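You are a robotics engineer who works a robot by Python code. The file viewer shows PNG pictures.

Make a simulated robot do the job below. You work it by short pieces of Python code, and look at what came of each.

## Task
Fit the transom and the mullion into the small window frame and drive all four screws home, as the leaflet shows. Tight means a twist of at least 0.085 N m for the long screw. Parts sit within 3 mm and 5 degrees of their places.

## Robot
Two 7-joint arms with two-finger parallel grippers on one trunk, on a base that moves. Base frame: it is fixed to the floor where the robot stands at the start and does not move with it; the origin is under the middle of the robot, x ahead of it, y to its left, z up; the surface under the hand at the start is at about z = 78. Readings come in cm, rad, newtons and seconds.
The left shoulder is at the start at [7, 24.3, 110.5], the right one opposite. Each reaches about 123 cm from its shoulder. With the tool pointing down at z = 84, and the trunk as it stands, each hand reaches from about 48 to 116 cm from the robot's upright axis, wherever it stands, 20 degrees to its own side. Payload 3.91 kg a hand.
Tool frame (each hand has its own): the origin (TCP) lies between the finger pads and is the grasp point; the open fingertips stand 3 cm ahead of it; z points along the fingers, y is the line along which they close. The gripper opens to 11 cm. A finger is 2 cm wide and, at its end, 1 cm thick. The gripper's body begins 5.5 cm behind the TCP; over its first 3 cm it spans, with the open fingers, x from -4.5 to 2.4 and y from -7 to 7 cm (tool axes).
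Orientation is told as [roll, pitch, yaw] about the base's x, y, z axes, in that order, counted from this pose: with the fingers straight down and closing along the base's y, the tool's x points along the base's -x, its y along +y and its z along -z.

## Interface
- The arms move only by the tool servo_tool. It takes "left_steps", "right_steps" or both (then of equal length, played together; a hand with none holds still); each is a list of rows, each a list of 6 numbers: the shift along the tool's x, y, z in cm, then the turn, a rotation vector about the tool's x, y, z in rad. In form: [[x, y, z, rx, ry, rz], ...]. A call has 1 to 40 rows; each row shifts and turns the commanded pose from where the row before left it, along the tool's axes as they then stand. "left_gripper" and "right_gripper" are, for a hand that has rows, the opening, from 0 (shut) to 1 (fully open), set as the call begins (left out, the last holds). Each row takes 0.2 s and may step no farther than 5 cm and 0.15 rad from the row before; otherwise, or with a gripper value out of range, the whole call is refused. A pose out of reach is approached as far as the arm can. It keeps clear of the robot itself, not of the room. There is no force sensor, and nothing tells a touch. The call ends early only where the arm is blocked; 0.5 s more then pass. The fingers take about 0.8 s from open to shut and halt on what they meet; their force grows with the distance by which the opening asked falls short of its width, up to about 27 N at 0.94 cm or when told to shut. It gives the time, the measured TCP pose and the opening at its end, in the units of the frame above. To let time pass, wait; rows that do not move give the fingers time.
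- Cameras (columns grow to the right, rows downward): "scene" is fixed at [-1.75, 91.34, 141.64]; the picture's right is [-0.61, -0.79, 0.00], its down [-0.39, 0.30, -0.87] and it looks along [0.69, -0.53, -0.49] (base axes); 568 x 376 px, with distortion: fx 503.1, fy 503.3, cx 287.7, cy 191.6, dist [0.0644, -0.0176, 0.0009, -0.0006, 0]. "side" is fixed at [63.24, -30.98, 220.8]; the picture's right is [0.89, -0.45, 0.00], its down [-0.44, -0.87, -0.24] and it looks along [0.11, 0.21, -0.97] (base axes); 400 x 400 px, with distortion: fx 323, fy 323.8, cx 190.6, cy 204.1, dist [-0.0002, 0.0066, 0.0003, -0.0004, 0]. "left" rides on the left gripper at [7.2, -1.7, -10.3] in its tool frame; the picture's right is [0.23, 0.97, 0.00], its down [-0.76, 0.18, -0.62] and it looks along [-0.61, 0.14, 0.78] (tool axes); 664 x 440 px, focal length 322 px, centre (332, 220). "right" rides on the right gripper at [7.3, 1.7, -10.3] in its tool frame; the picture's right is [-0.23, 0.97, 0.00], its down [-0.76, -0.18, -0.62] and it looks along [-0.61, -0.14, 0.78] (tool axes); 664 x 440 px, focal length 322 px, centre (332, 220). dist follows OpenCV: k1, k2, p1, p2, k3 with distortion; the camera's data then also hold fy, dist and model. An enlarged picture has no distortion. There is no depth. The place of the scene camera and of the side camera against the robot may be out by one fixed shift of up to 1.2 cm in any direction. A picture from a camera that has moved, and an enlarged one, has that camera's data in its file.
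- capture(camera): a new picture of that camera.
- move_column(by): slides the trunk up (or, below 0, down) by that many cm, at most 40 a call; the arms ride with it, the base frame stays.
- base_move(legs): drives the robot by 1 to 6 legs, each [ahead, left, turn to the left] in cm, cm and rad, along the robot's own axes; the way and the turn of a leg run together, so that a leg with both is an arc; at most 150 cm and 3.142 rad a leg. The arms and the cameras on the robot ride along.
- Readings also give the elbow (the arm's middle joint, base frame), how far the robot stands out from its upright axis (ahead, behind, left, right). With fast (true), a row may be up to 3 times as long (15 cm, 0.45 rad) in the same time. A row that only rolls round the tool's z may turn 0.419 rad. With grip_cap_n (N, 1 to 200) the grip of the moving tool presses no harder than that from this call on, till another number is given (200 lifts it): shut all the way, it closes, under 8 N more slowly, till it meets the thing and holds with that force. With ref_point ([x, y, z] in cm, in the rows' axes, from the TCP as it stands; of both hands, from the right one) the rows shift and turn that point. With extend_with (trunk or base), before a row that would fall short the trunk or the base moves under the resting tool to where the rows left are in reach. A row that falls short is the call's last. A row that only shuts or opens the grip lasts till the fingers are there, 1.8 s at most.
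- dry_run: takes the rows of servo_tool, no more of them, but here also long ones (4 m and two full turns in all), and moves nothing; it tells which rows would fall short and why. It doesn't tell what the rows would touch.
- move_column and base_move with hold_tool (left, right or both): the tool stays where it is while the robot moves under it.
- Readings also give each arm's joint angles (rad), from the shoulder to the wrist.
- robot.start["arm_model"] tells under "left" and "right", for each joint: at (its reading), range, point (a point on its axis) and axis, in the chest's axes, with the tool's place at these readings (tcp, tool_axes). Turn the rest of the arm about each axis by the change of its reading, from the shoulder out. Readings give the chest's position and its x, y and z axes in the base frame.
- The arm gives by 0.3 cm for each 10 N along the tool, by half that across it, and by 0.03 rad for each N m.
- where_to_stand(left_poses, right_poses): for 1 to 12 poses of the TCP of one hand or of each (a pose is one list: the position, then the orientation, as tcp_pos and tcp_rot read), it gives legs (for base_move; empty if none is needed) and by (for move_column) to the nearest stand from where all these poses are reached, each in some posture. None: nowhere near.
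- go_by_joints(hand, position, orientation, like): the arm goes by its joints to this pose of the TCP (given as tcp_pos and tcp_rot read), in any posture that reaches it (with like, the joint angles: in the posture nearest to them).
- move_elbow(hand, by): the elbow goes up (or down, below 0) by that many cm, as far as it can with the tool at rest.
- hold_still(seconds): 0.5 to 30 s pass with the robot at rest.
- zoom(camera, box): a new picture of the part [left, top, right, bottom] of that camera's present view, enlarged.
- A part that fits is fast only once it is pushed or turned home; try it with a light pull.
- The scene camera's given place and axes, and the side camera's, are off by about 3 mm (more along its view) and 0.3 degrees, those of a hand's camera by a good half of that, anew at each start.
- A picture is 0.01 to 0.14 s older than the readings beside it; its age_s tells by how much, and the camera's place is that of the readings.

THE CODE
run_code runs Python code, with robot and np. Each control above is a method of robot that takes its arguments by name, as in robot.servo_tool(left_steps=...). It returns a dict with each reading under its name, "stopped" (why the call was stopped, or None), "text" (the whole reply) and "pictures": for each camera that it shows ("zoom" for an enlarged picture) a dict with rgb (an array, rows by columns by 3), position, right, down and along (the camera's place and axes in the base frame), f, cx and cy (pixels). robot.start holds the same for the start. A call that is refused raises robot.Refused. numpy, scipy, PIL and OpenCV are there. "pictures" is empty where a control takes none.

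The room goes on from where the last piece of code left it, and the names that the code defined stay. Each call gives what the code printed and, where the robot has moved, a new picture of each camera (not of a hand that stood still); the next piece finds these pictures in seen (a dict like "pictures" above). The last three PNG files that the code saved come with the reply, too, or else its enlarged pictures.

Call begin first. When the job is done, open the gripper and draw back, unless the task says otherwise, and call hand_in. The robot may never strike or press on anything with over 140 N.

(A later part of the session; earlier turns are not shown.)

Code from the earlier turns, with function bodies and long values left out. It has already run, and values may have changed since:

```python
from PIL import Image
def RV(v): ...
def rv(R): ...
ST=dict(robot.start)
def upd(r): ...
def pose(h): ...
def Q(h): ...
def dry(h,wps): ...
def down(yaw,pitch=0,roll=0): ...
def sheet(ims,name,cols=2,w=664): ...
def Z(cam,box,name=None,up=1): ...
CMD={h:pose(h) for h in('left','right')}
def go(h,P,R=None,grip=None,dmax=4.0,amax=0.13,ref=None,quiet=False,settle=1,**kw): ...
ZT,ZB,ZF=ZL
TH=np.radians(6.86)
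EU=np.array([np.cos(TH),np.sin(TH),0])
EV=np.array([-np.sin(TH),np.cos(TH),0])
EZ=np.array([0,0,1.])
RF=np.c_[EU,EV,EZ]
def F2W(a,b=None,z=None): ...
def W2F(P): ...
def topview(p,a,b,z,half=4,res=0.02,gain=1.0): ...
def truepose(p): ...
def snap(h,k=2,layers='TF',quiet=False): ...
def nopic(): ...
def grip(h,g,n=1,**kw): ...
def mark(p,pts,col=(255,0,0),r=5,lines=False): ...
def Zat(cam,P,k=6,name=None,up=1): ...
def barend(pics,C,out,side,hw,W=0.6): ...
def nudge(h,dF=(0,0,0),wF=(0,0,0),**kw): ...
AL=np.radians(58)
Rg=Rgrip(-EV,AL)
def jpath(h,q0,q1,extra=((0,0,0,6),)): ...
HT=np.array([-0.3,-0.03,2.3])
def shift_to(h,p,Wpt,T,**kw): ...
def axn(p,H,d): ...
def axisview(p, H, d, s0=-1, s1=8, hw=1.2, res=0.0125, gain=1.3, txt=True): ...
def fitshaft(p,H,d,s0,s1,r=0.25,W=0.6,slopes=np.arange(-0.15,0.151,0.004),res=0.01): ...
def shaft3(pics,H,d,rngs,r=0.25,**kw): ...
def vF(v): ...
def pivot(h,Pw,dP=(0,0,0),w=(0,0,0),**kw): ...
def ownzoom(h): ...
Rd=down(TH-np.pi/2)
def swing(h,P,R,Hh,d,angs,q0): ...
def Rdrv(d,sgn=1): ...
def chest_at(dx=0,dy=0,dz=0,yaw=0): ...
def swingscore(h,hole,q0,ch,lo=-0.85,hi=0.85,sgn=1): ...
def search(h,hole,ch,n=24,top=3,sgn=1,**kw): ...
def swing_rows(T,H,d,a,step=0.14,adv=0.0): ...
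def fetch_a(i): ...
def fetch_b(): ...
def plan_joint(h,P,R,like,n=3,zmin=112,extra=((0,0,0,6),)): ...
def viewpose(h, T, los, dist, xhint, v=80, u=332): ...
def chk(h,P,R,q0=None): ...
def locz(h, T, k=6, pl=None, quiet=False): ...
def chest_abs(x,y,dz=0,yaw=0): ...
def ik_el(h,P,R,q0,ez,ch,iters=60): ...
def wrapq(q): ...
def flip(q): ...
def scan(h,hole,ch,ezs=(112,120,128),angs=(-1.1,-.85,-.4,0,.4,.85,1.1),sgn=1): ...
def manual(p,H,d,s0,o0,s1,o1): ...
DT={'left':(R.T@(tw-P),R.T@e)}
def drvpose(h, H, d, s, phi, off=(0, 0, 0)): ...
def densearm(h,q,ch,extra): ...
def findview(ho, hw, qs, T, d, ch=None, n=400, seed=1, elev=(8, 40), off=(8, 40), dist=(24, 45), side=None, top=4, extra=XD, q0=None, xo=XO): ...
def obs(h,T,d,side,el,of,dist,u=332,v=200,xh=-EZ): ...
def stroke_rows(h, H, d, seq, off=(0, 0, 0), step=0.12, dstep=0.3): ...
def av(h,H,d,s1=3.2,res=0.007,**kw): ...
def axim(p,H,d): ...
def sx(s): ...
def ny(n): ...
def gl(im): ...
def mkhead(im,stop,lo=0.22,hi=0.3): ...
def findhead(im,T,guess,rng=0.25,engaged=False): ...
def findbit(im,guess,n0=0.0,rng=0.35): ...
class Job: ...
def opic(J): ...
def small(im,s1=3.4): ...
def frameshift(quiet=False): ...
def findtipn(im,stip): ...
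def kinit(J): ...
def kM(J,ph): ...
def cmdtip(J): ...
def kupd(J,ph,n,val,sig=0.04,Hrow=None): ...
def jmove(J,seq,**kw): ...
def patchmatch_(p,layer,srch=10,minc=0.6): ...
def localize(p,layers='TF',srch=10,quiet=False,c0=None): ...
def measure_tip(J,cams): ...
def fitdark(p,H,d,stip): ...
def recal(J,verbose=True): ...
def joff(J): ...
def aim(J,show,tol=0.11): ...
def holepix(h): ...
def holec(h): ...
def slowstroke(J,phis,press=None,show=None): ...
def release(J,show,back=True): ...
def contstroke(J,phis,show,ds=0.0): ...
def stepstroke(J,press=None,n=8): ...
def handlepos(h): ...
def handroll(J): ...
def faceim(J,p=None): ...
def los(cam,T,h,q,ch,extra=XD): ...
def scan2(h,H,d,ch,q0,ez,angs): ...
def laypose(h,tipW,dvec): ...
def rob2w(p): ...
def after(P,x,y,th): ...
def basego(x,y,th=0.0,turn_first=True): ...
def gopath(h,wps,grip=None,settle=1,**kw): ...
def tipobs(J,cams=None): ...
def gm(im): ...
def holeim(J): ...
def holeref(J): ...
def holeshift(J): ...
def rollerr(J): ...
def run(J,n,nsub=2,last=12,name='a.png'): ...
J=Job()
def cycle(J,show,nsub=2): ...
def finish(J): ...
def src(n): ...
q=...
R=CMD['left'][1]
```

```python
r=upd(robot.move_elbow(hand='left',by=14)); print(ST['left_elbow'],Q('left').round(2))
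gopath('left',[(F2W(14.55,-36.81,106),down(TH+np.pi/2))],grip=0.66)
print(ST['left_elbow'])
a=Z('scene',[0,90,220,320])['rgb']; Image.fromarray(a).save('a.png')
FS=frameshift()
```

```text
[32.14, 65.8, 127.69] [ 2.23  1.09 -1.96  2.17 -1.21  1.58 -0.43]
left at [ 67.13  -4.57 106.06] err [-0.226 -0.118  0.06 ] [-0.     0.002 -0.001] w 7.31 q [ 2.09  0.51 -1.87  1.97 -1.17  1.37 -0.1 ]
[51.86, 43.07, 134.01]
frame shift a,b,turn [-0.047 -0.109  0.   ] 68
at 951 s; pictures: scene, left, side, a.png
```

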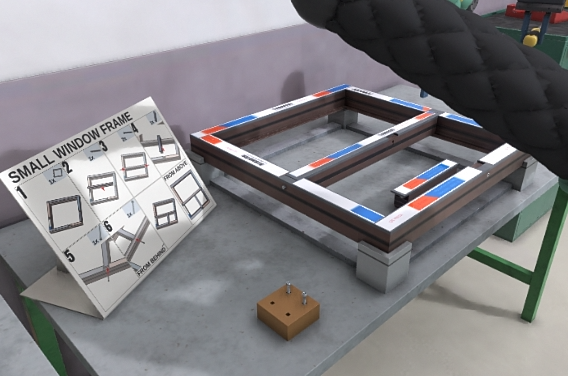

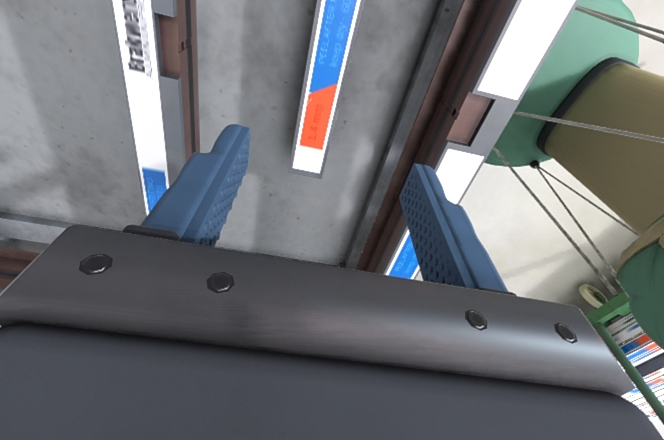

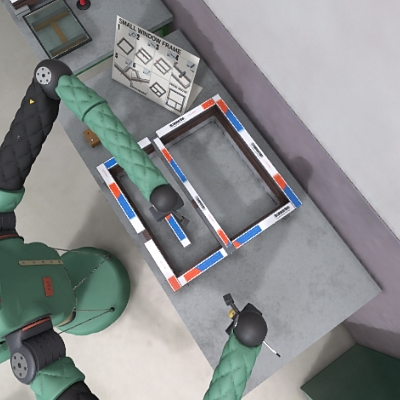

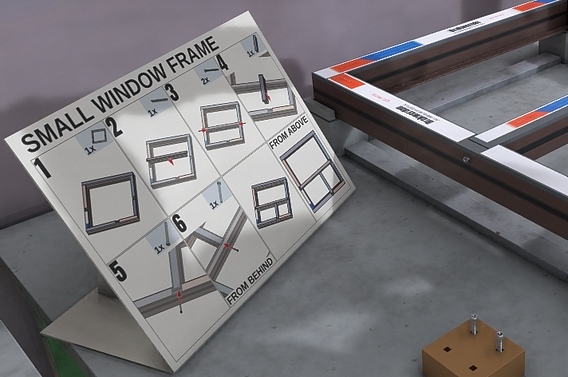

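```python
pl=snap('left',3); P,R=truepose(pl); print(W2F(P),rv(R@CMD['left'][1].T))
ims=[]
for s,b in((1,-25.006),(-1,-48.611)):
    C=F2W(14.55,b,ZB); L=[Zat(c,C) for c in('side','scene')]
    try:
        X=barend(L,C,EV*s,EU,1.63); print(W2F(X))
    except Exception as e: print(e)
    ims+=[q['rgb'] for q in L]
ims.append(Zat('left',F2W(14.55,-25,ZB),4)['rgb']);ims.append(Zat('left',F2W(2.7,-36.8,ZF),4)['rgb'])
sheet(ims,'a.png',cols=2,w=560)
```

```text
loc left [80, 2] inl 59 med px 0.39 d [ 0.15  0.08  0.03 -0.09 -0.02 -0.  ] sd [0.022 0.025 0.017]
 true-cmd [-0.227 -0.236  0.191] [-0.02  0.22 -0.11]
[ 14.296 -37.017 106.191] [-0.     0.002 -0.001]
residual [0.07 0.07]
[ 14.548 -24.899  83.73 ]
[ 14.573 -48.634  83.649]
at 951 s; pictures: a.png
```

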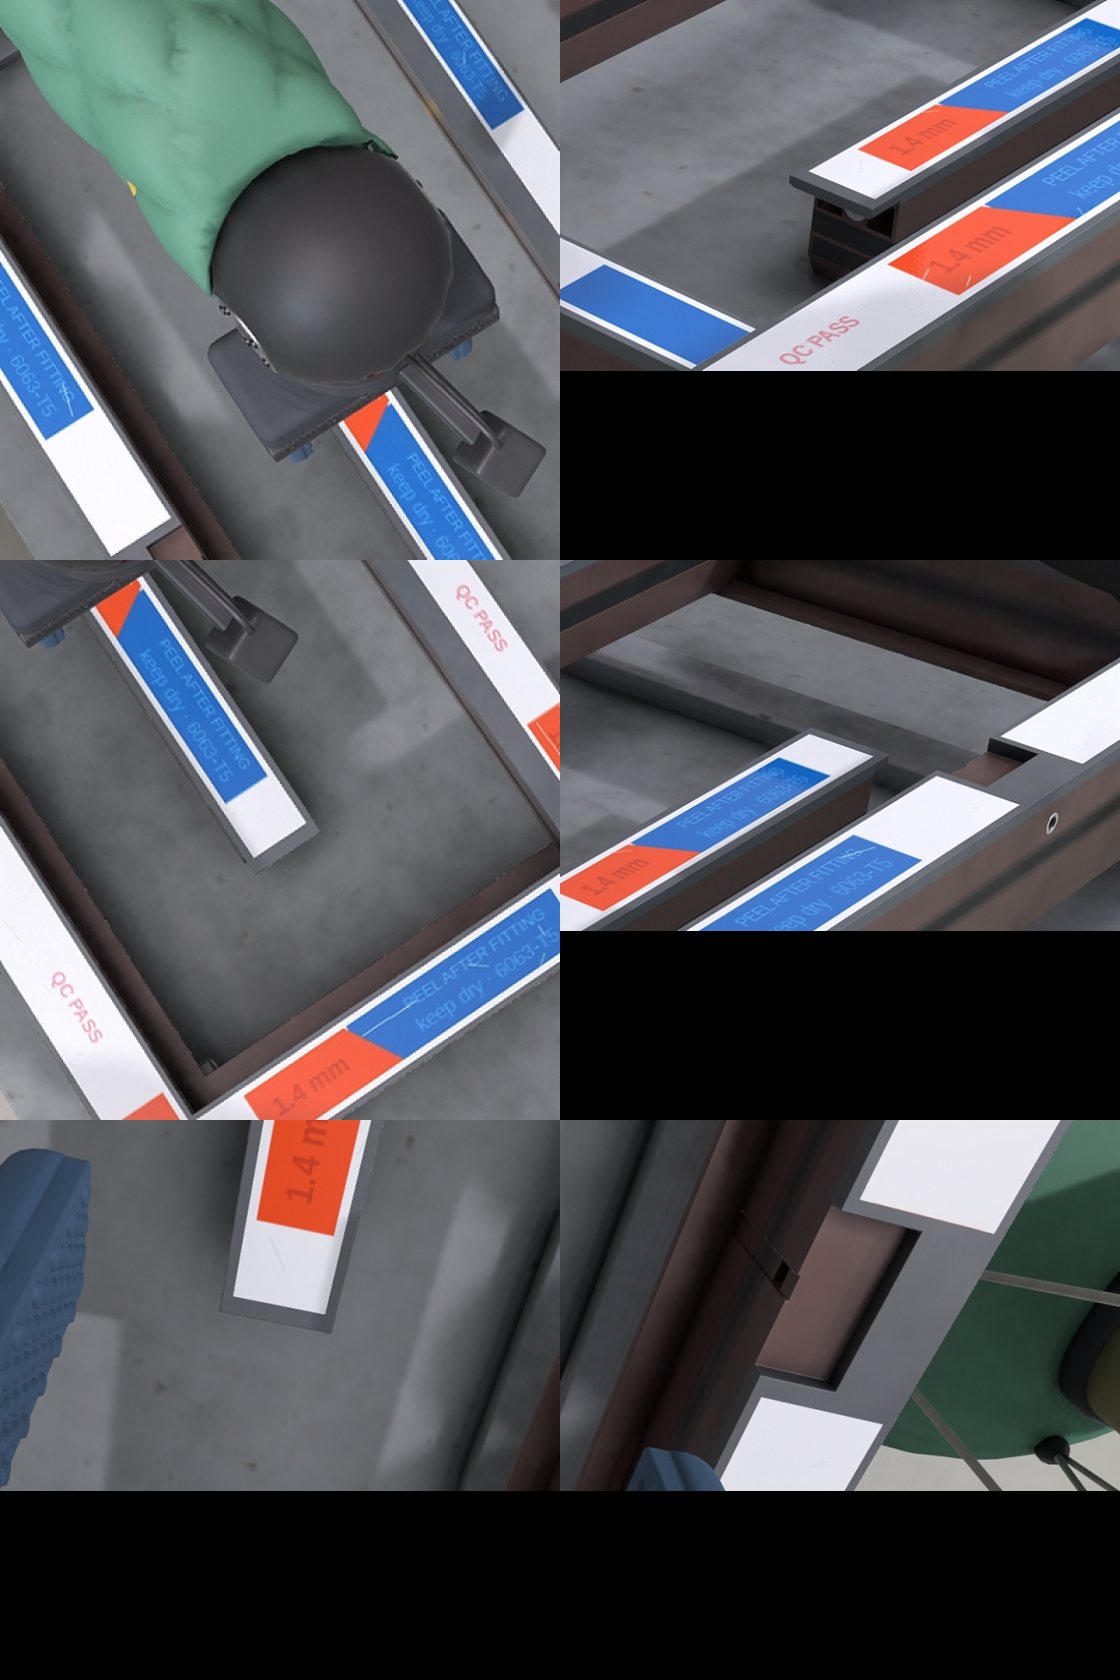

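```python
MC=F2W(14.553,-36.81,82.3); Rm0=down(TH+np.pi/2+0.0008)
go('left',MC+EZ*9+RF@np.array([0.2,0.2,0]),Rm0,dmax=3,settle=2)
pl=snap('left',3); P,R=truepose(pl); print(W2F(P),rv(R@Rm0.T),ST['left_elbow'])
e=MC+EZ*9-P
go('left',CMD['left'][0]+e-EZ*9+EZ*0.0,RV(-rv(R@Rm0.T))@CMD['left'][1],dmax=1.5,settle=3)
pl=snap('left',3); P,R=truepose(pl); print(W2F(P),rv(R@Rm0.T),ST['left_elbow'])
nopic()
```

```text
left at [67.39 -4.25 91.53] err [-0.144 -0.021  0.23 ] [ 0.     0.    -0.001] w 7.31 q [ 1.95  0.49 -1.99  2.01 -1.36  1.22 -0.04]
loc left [12, 0] inl 3 med px 2.31 d [ 0.07  0.01  0.08 -0.    0.14 -0.06] sd [0.041 0.041 0.033]
 true-cmd [-0.314 -0.168  0.285] [ 0.    0.12 -0.16]
[ 14.421 -36.739  91.585] [ 0.     0.001 -0.002] [55.41, 42.04, 127.52]
left at [67.51 -4.43 82.  ] err [-0.163 -0.146 -0.015] [-0.     0.003 -0.003] w 7.31 q [ 1.85  0.45 -2.07  1.99 -1.49  1.12  0.  ]
localize: too few 1
 true-cmd [-0.157 -0.125  0.119] [-0.05  0.39 -0.26]
[ 14.714 -36.786  82.133] [-0.     0.003 -0.001] [57.63, 40.62, 122.5]
at 955 s; pictures: scene, left, side, n.png
```

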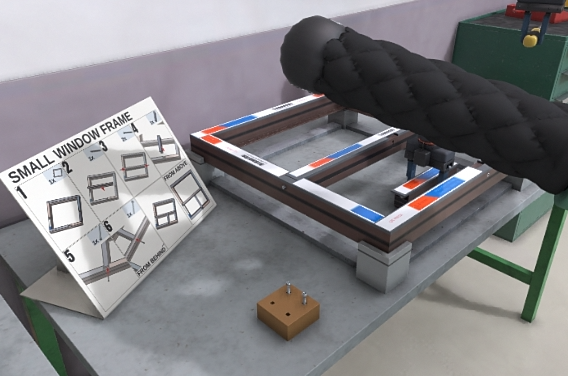

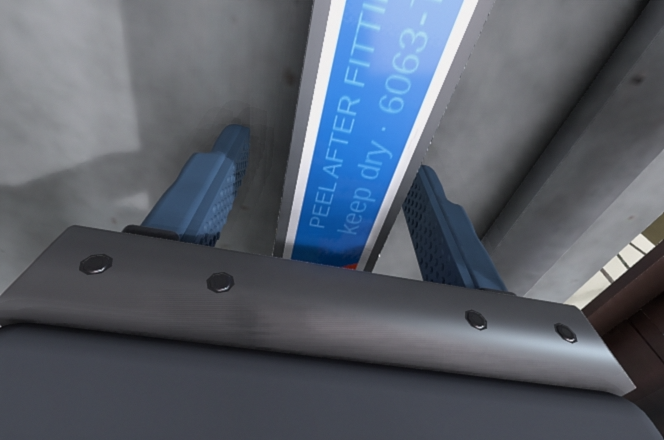

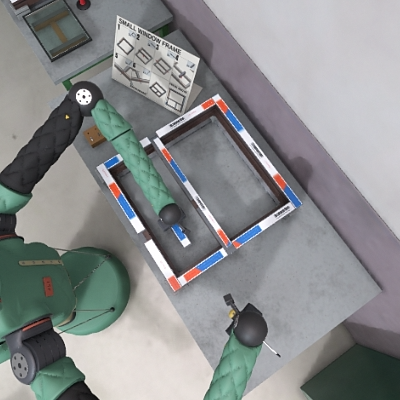

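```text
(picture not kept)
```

```python
nudge('left',(-0.12,0,0.15),settle=2)
grip('left',0.45); grip('left',0.0); grip('left',0,2)
print(W2F(pose('left')[0]))
nudge('left',(0,0,1.5),dmax=0.5,settle=2); print(ST['left_grip_width'])
nopic()
```

```text
left at [67.58 -4.25 82.19] err [0.026 0.049 0.025] [-0.     0.003 -0.003] w 7.31 q [ 1.85  0.45 -2.07  1.99 -1.48  1.13  0.  ]
left grip 4.9
left grip 3.98
left grip 3.98
[ 14.66 -36.68  82.22]
left at [67.46 -4.25 83.62] err [-0.094  0.049 -0.045] [ 0.001 -0.003  0.002] w 3.98 q [ 1.87  0.46 -2.06  2.   -1.47  1.14  0.01]
3.98
at 959 s; pictures: scene, left, side, n.png
```

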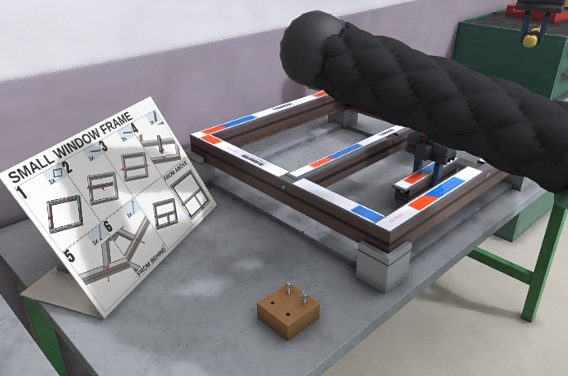

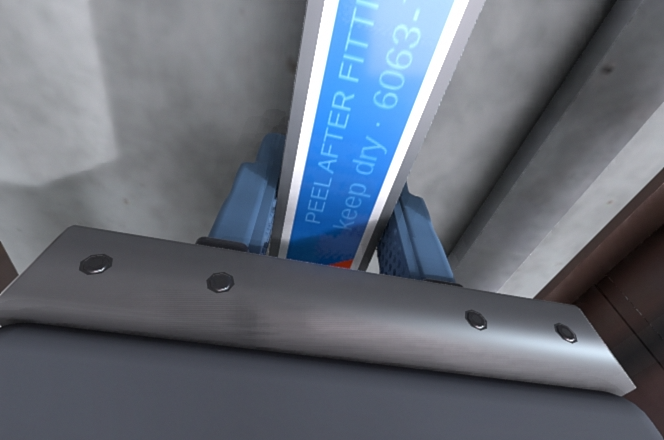

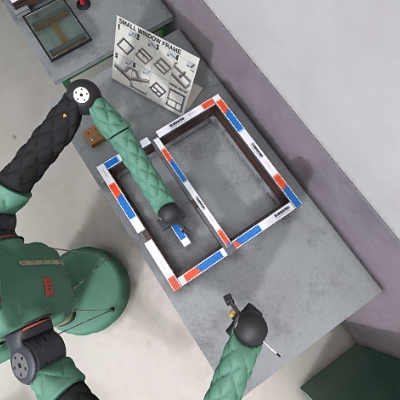

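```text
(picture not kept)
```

```python
ZG=82.17  # commanded z at the grip
nudge('left',(0,0,18),dmax=2.5)
Rm1=down(TH+np.pi)
gopath('left',[(F2W(14.22,-36.85,101.5),down(TH+np.pi*0.75)),(F2W(14.22,-36.85,101.5),Rm1)],amax=0.1)
go('left',F2W(14.22,-36.85,97),Rm1,dmax=1.5,settle=3); print(ST['left_elbow'],ST['left_grip_width'])
nopic()
```

```text
left at [ 67.42  -4.35 101.7 ] err [-0.134 -0.051  0.035] [ 0.001 -0.003  0.002] w 3.98 q [ 2.05  0.51 -1.91  1.98 -1.23  1.32 -0.08]
left at [ 66.97  -4.44 101.57] err [-0.063  0.091  0.07 ] [0.002 0.001 0.001] w 3.98 q [ 2.22  0.43 -2.11  2.   -1.1   1.16  1.42]
left at [66.8  -4.6  97.02] err [-0.233 -0.069  0.02 ] [ 0.004  0.001 -0.001] w 3.98 q [ 2.18  0.42 -2.14  2.01 -1.16  1.11  1.45]
[51.43, 38.93, 137.47] 3.98
at 966 s; pictures: scene, left, side, n.png
```

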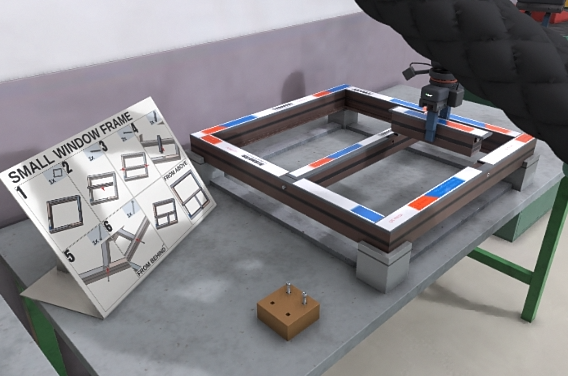

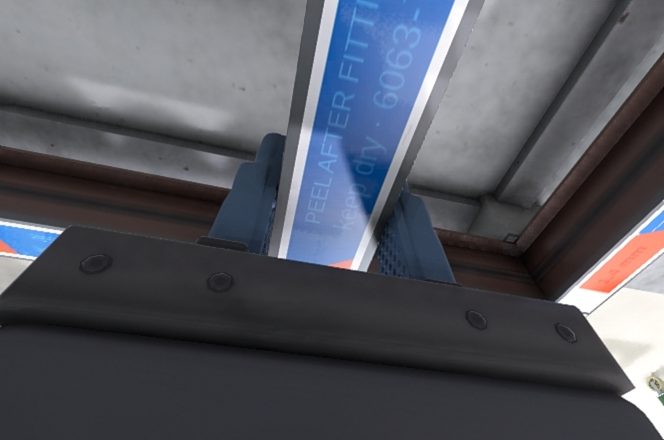

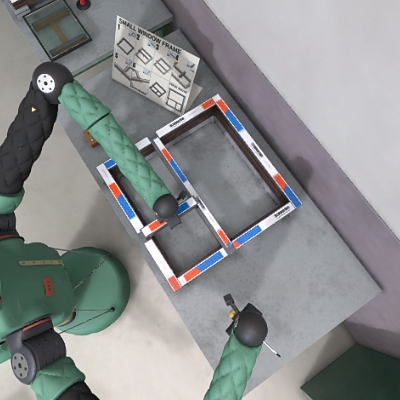

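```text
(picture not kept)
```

```python
MT=np.array([14.215,-36.85])
def mull(zt,cams=('side','scene'),show=None,g=(0,0)):
    o=[];ims=[]
    for s,bb in((-1,-36.82),(1,-36.88)):
        C=F2W(MT[0]+g[0]+s*11.82,bb+g[1],zt); L=[Zat(c,C) for c in cams]
        try:
            X=barend(L,C,EU*s,EV,1.63); o.append(W2F(X)-[MT[0]+s*11.82,bb,ZF])
        except Exception as e: print(e); o.append(np.full(3,np.nan)); X=C
        ims+=[mark(q,[X])['rgb'] for q in L]
    if show: sheet(ims,show,cols=2,w=560)
    print('near end',o[0],'far end',o[1]); return np.array(o)
o=mull(98.5,show='a.png')
```

```text
near end [-0.118 -0.037  7.468] far end [-0.153 -0.031  7.456]
at 966 s; pictures: a.png
```

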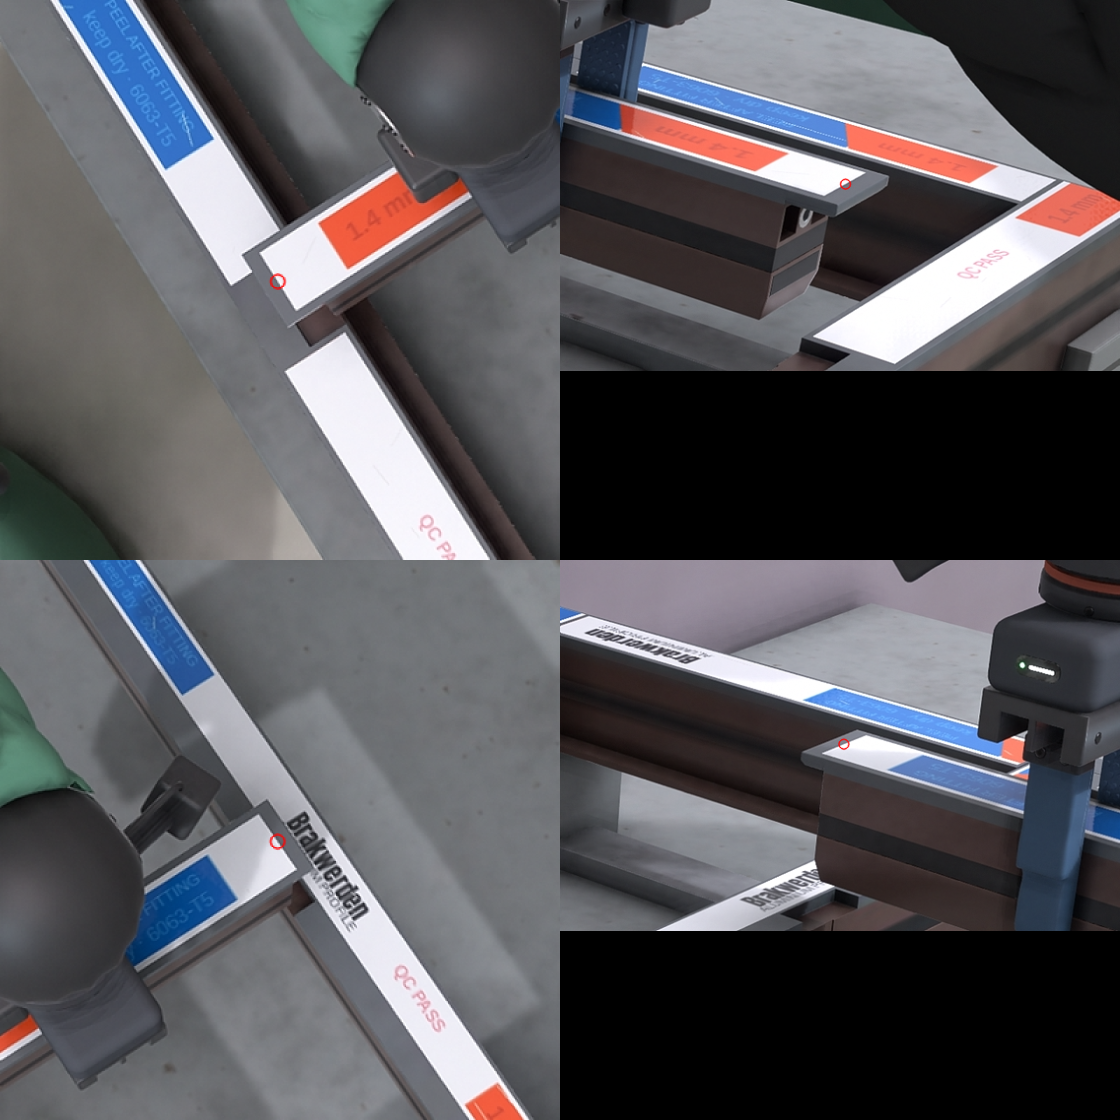

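```python
def fixm(o,dz,L=23.64):
    m=o.mean(0); dl=(o[1]-o[0])/L
    return nudge('left',(-m[0],-m[1],dz),(0,dl[2],-dl[1]),dmax=0.5,settle=3)
fixm(o,-1.6)
o=mull(97.0)
ps=Zat('side',F2W(2,-36.8,ZF)); pf=Zat('side',F2W(26,-36.8,ZF))
sheet([topview(ps,2,-36.8,ZF,gain=1.4),topview(pf,26,-36.8,ZF,gain=1.4),topview(ps,2,-36.8,ZF+o[0,2],gain=1.4),topview(pf,26,-36.8,ZF+o[1,2],gain=1.4)],'a.png',cols=2,w=560)
```

```text
left at [67.04 -4.41 95.35] err [-0.124  0.071 -0.05 ] [ 0.004  0.004 -0.001] w 3.98 q [ 2.16  0.41 -2.16  2.01 -1.18  1.08  1.46]
near end [0.057 0.027 5.818] far end [0.023 0.05  5.782]
at 968 s; pictures: scene, left, side, a.png
```

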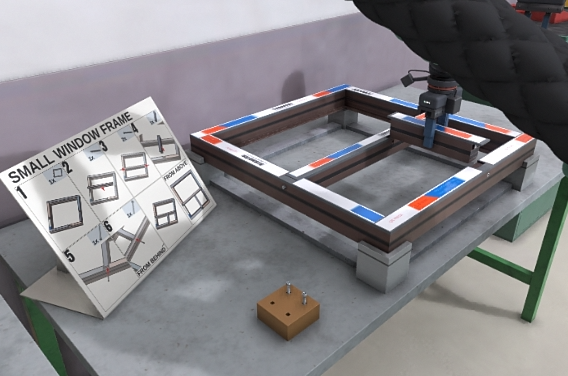

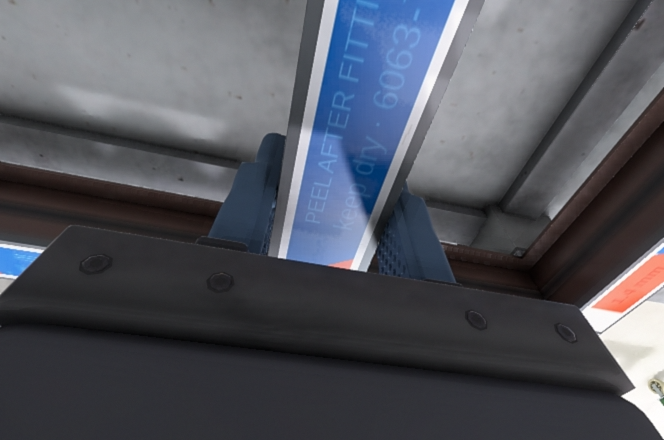

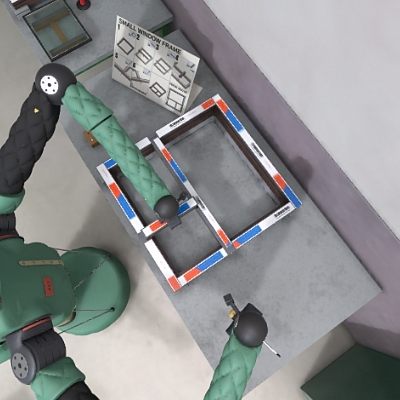

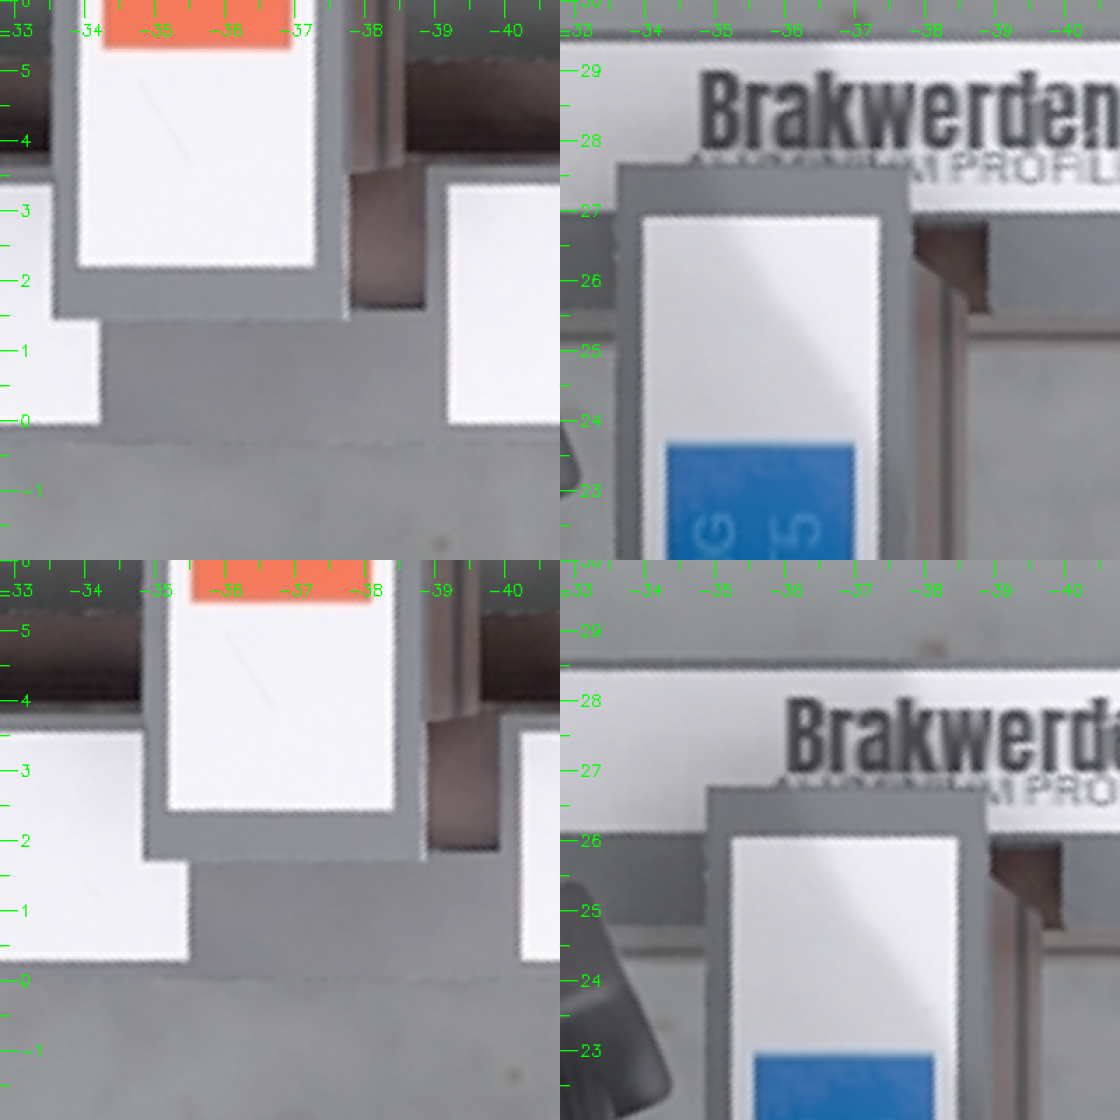

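```python
nudge('left',(-0.04,-0.035,-1.2),dmax=0.3,settle=3); o=mull(ZF+4.6)
if abs(o[:,2].mean()-4.6)<0.15:
    fixm(o*[0.7,0.7,0.5]+[0,0,0],-1.5); o=mull(ZF+3.1)
    if abs(o[:,2].mean()-3.1)<0.2:
        fixm(o*[0.7,0.7,0.5],-1.9); o=mull(ZF+1.2,show='a.png')
```

```text
left at [66.97 -4.54 94.27] err [-0.158 -0.019  0.07 ] [ 0.002  0.002 -0.001] w 3.98 q [ 2.15  0.41 -2.17  2.01 -1.2   1.07  1.47]
near end [-0.002 -0.074  4.623] far end [-0.052 -0.023  4.616]
left at [66.92 -4.45 92.76] err [-0.222  0.035  0.06 ] [0.004 0.004 0.001] w 3.98 q [ 2.13  0.4  -2.18  2.01 -1.22  1.05  1.48]
near end [ 0.033 -0.001  3.124] far end [0.    0.002 3.091]
left at [67.   -4.46 90.8 ] err [-0.131  0.027  0.   ] [0.002 0.003 0.003] w 3.98 q [ 2.11  0.39 -2.19  2.02 -1.25  1.03  1.5 ]
near end [ 0.017 -0.01   1.196] far end [-0.017  0.061  1.205]
at 973 s; pictures: scene, left, side, a.png
```

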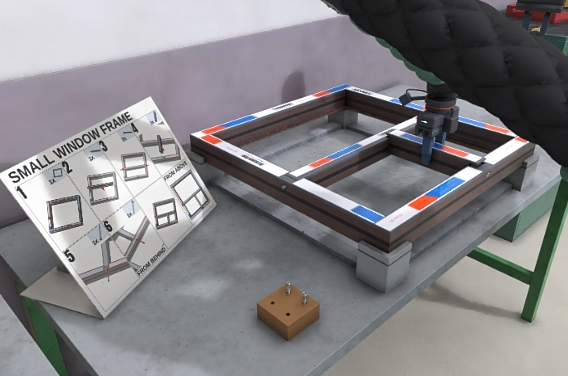

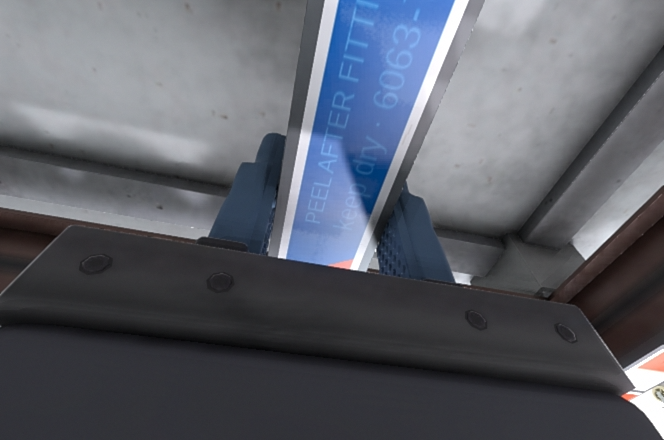

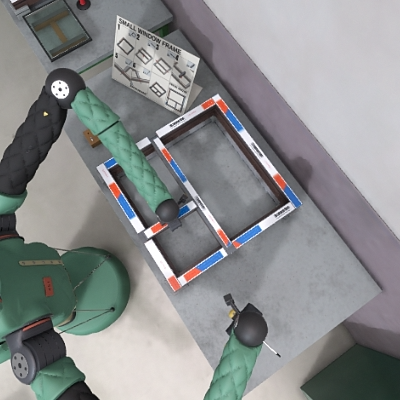

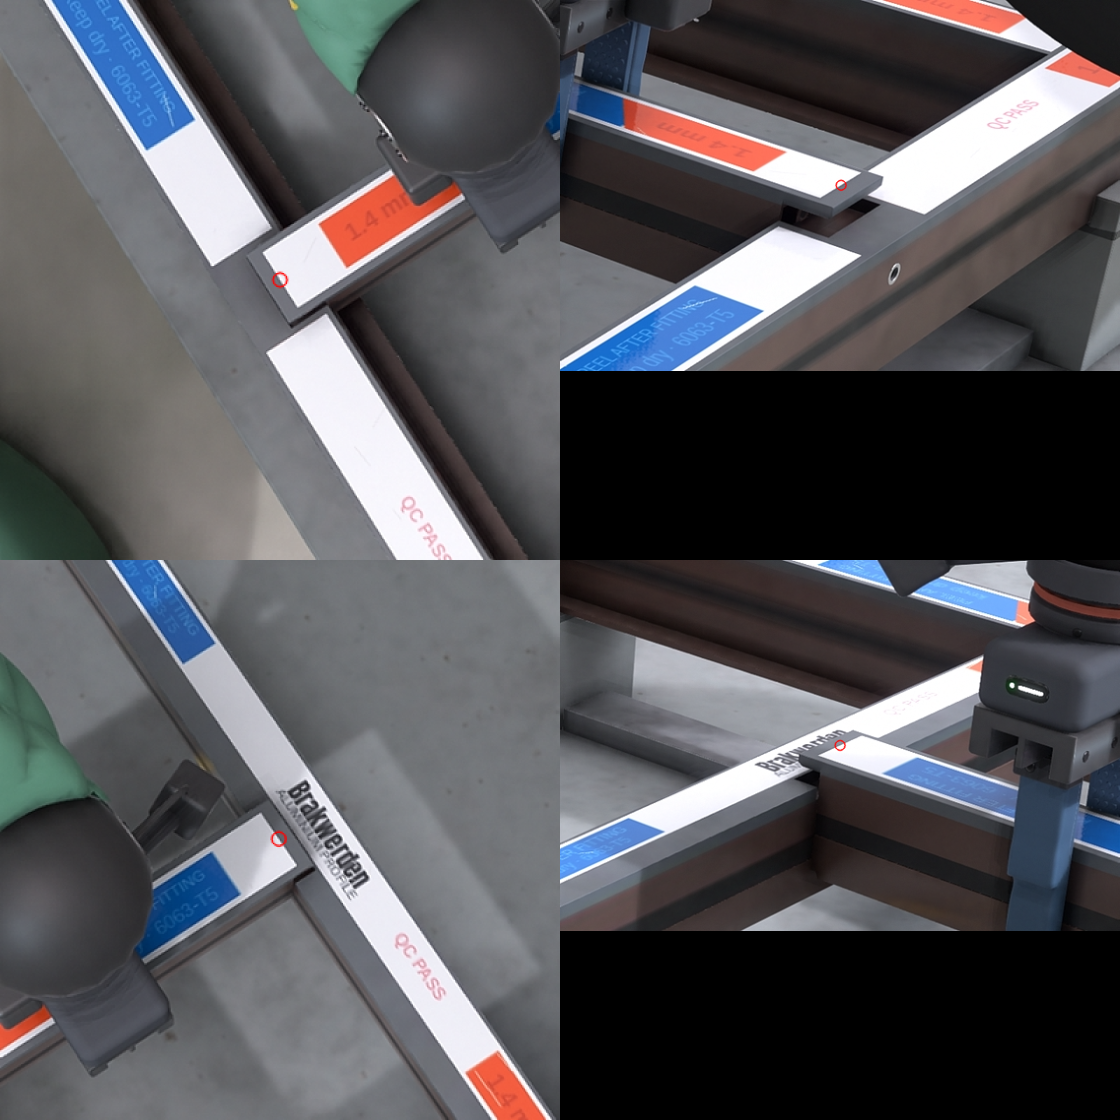

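```python
fixm(o*[0.7,0.7,0.5],-0.8); o=mull(ZF+0.4)
fixm(o*[0.7,0.7,0.0],-0.4); o=mull(ZF+0.0)
nudge('left',(0,0,-0.25),dmax=0.15,settle=3); o=mull(ZF+0.0,show='a.png')
```

```text
left at [67.01 -4.51 89.95] err [-0.123 -0.006 -0.05 ] [0.002 0.002 0.003] w 3.98 q [ 2.11  0.39 -2.2   2.01 -1.25  1.02  1.5 ]
near end [ 0.036 -0.046  0.459] far end [-0.009 -0.011  0.446]
left at [67.   -4.48 89.6 ] err [-0.121  0.005  0.   ] [0.002 0.002 0.004] w 3.98 q [ 2.1   0.39 -2.21  2.02 -1.26  1.01  1.5 ]
near end [ 0.023 -0.029  0.007] far end [-0.02   0.032  0.021]
left at [66.99 -4.47 89.59] err [-0.131  0.015  0.24 ] [-0.     0.     0.004] w 4.0 q [ 2.1   0.39 -2.21  2.02 -1.26  1.01  1.5 ]
near end [ 0.023 -0.015 -0.   ] far end [-0.021  0.05   0.016]
at 976 s; pictures: scene, left, side, a.png
```

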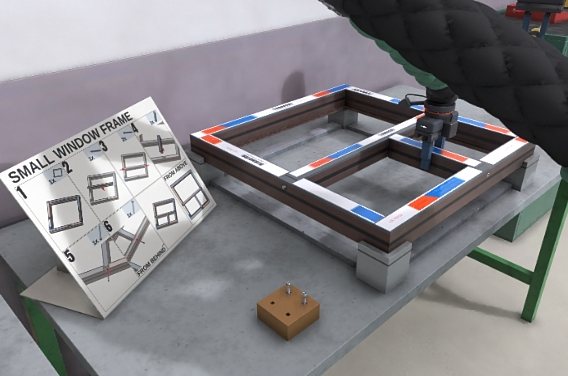

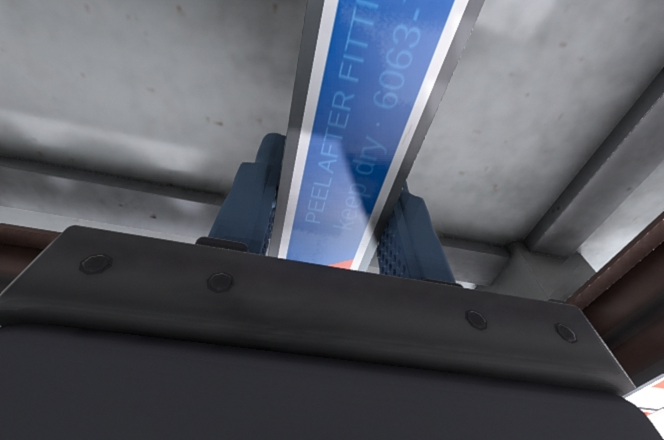

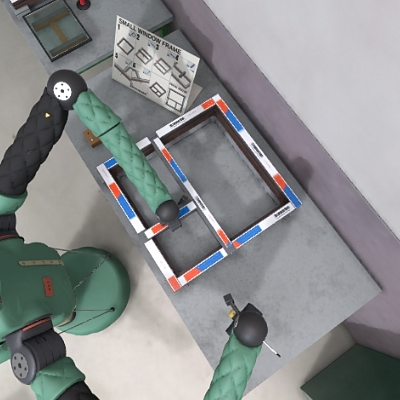

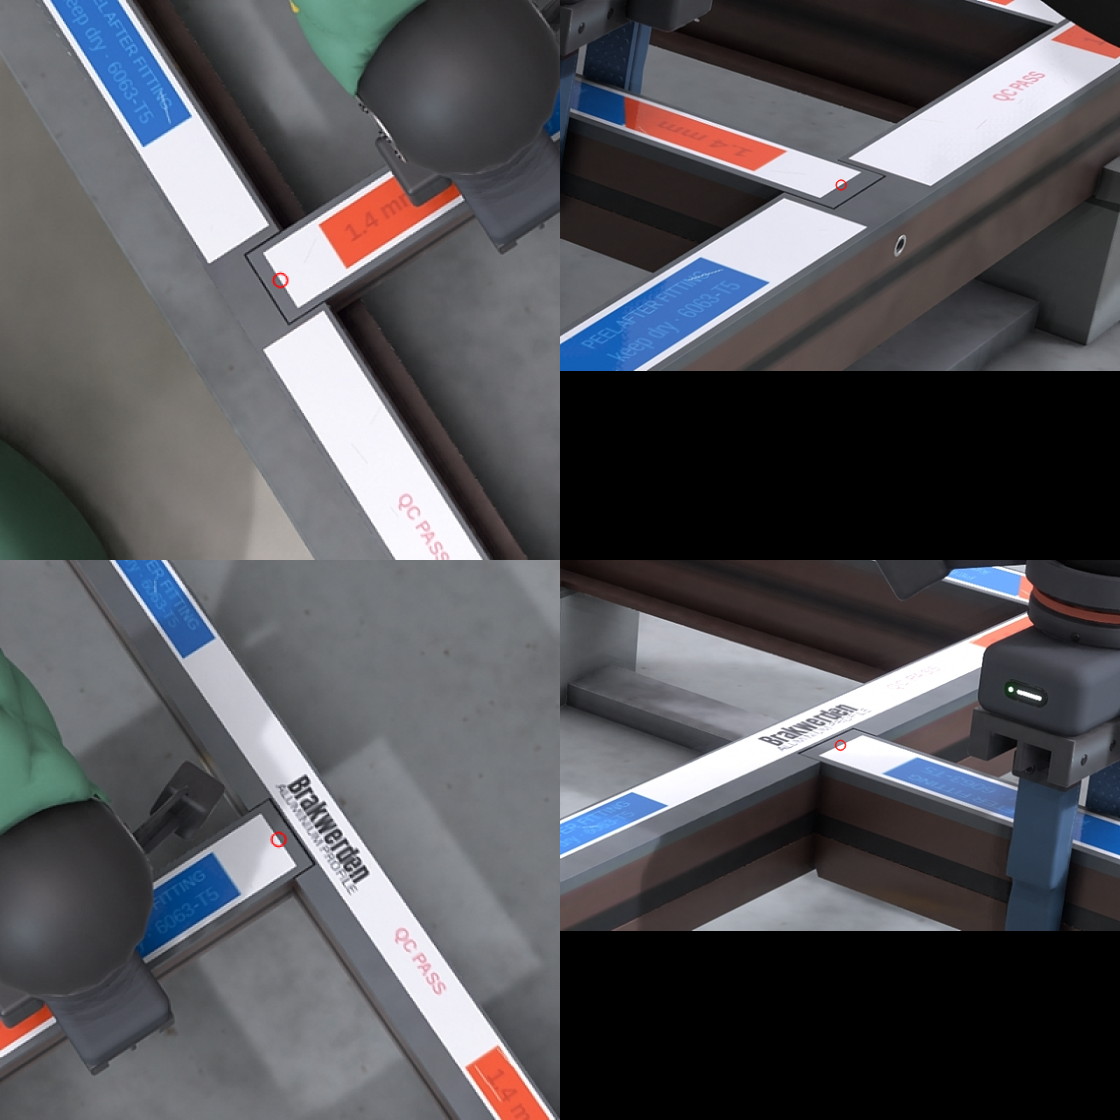

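```python
nudge('left',(0,0,0.22),dmax=0.15,settle=2)
grip('left',0.42); grip('left',0.62)
nudge('left',(0,0,6),dmax=1.5); nudge('left',(0,0,12),dmax=3,settle=2)
o=mull(ZF); FS=frameshift()
ps=Zat('side',F2W(2,-36.8,ZF)); pf=Zat('side',F2W(26,-36.8,ZF))
sheet([topview(ps,2,-36.8,ZF,gain=1.4),topview(pf,26,-36.8,ZF,gain=1.4)],'a.png',cols=2,w=560)
```

```text
left at [67.02 -4.5  89.59] err [-0.101 -0.015  0.02 ] [0.002 0.    0.004] w 3.97 q [ 2.1   0.39 -2.21  2.01 -1.26  1.01  1.5 ]
left grip 4.57
left grip 6.81
left at [66.88 -4.36 95.53] err [-0.241  0.125 -0.04 ] [-0.002 -0.002  0.005] w 6.81 q [ 2.17  0.41 -2.16  2.01 -1.18  1.08  1.46]
left at [ 66.84  -4.63 107.5 ] err [-0.281 -0.145 -0.07 ] [-0.002 -0.004  0.005] w 6.81 q [ 2.27  0.45 -2.06  1.97 -1.03  1.23  1.39]
near end [ 0.024 -0.034  0.001] far end [-0.022  0.021  0.015]
frame shift a,b,turn [-0.047 -0.109  0.   ] 68
at 981 s; pictures: scene, left, side, a.png
```

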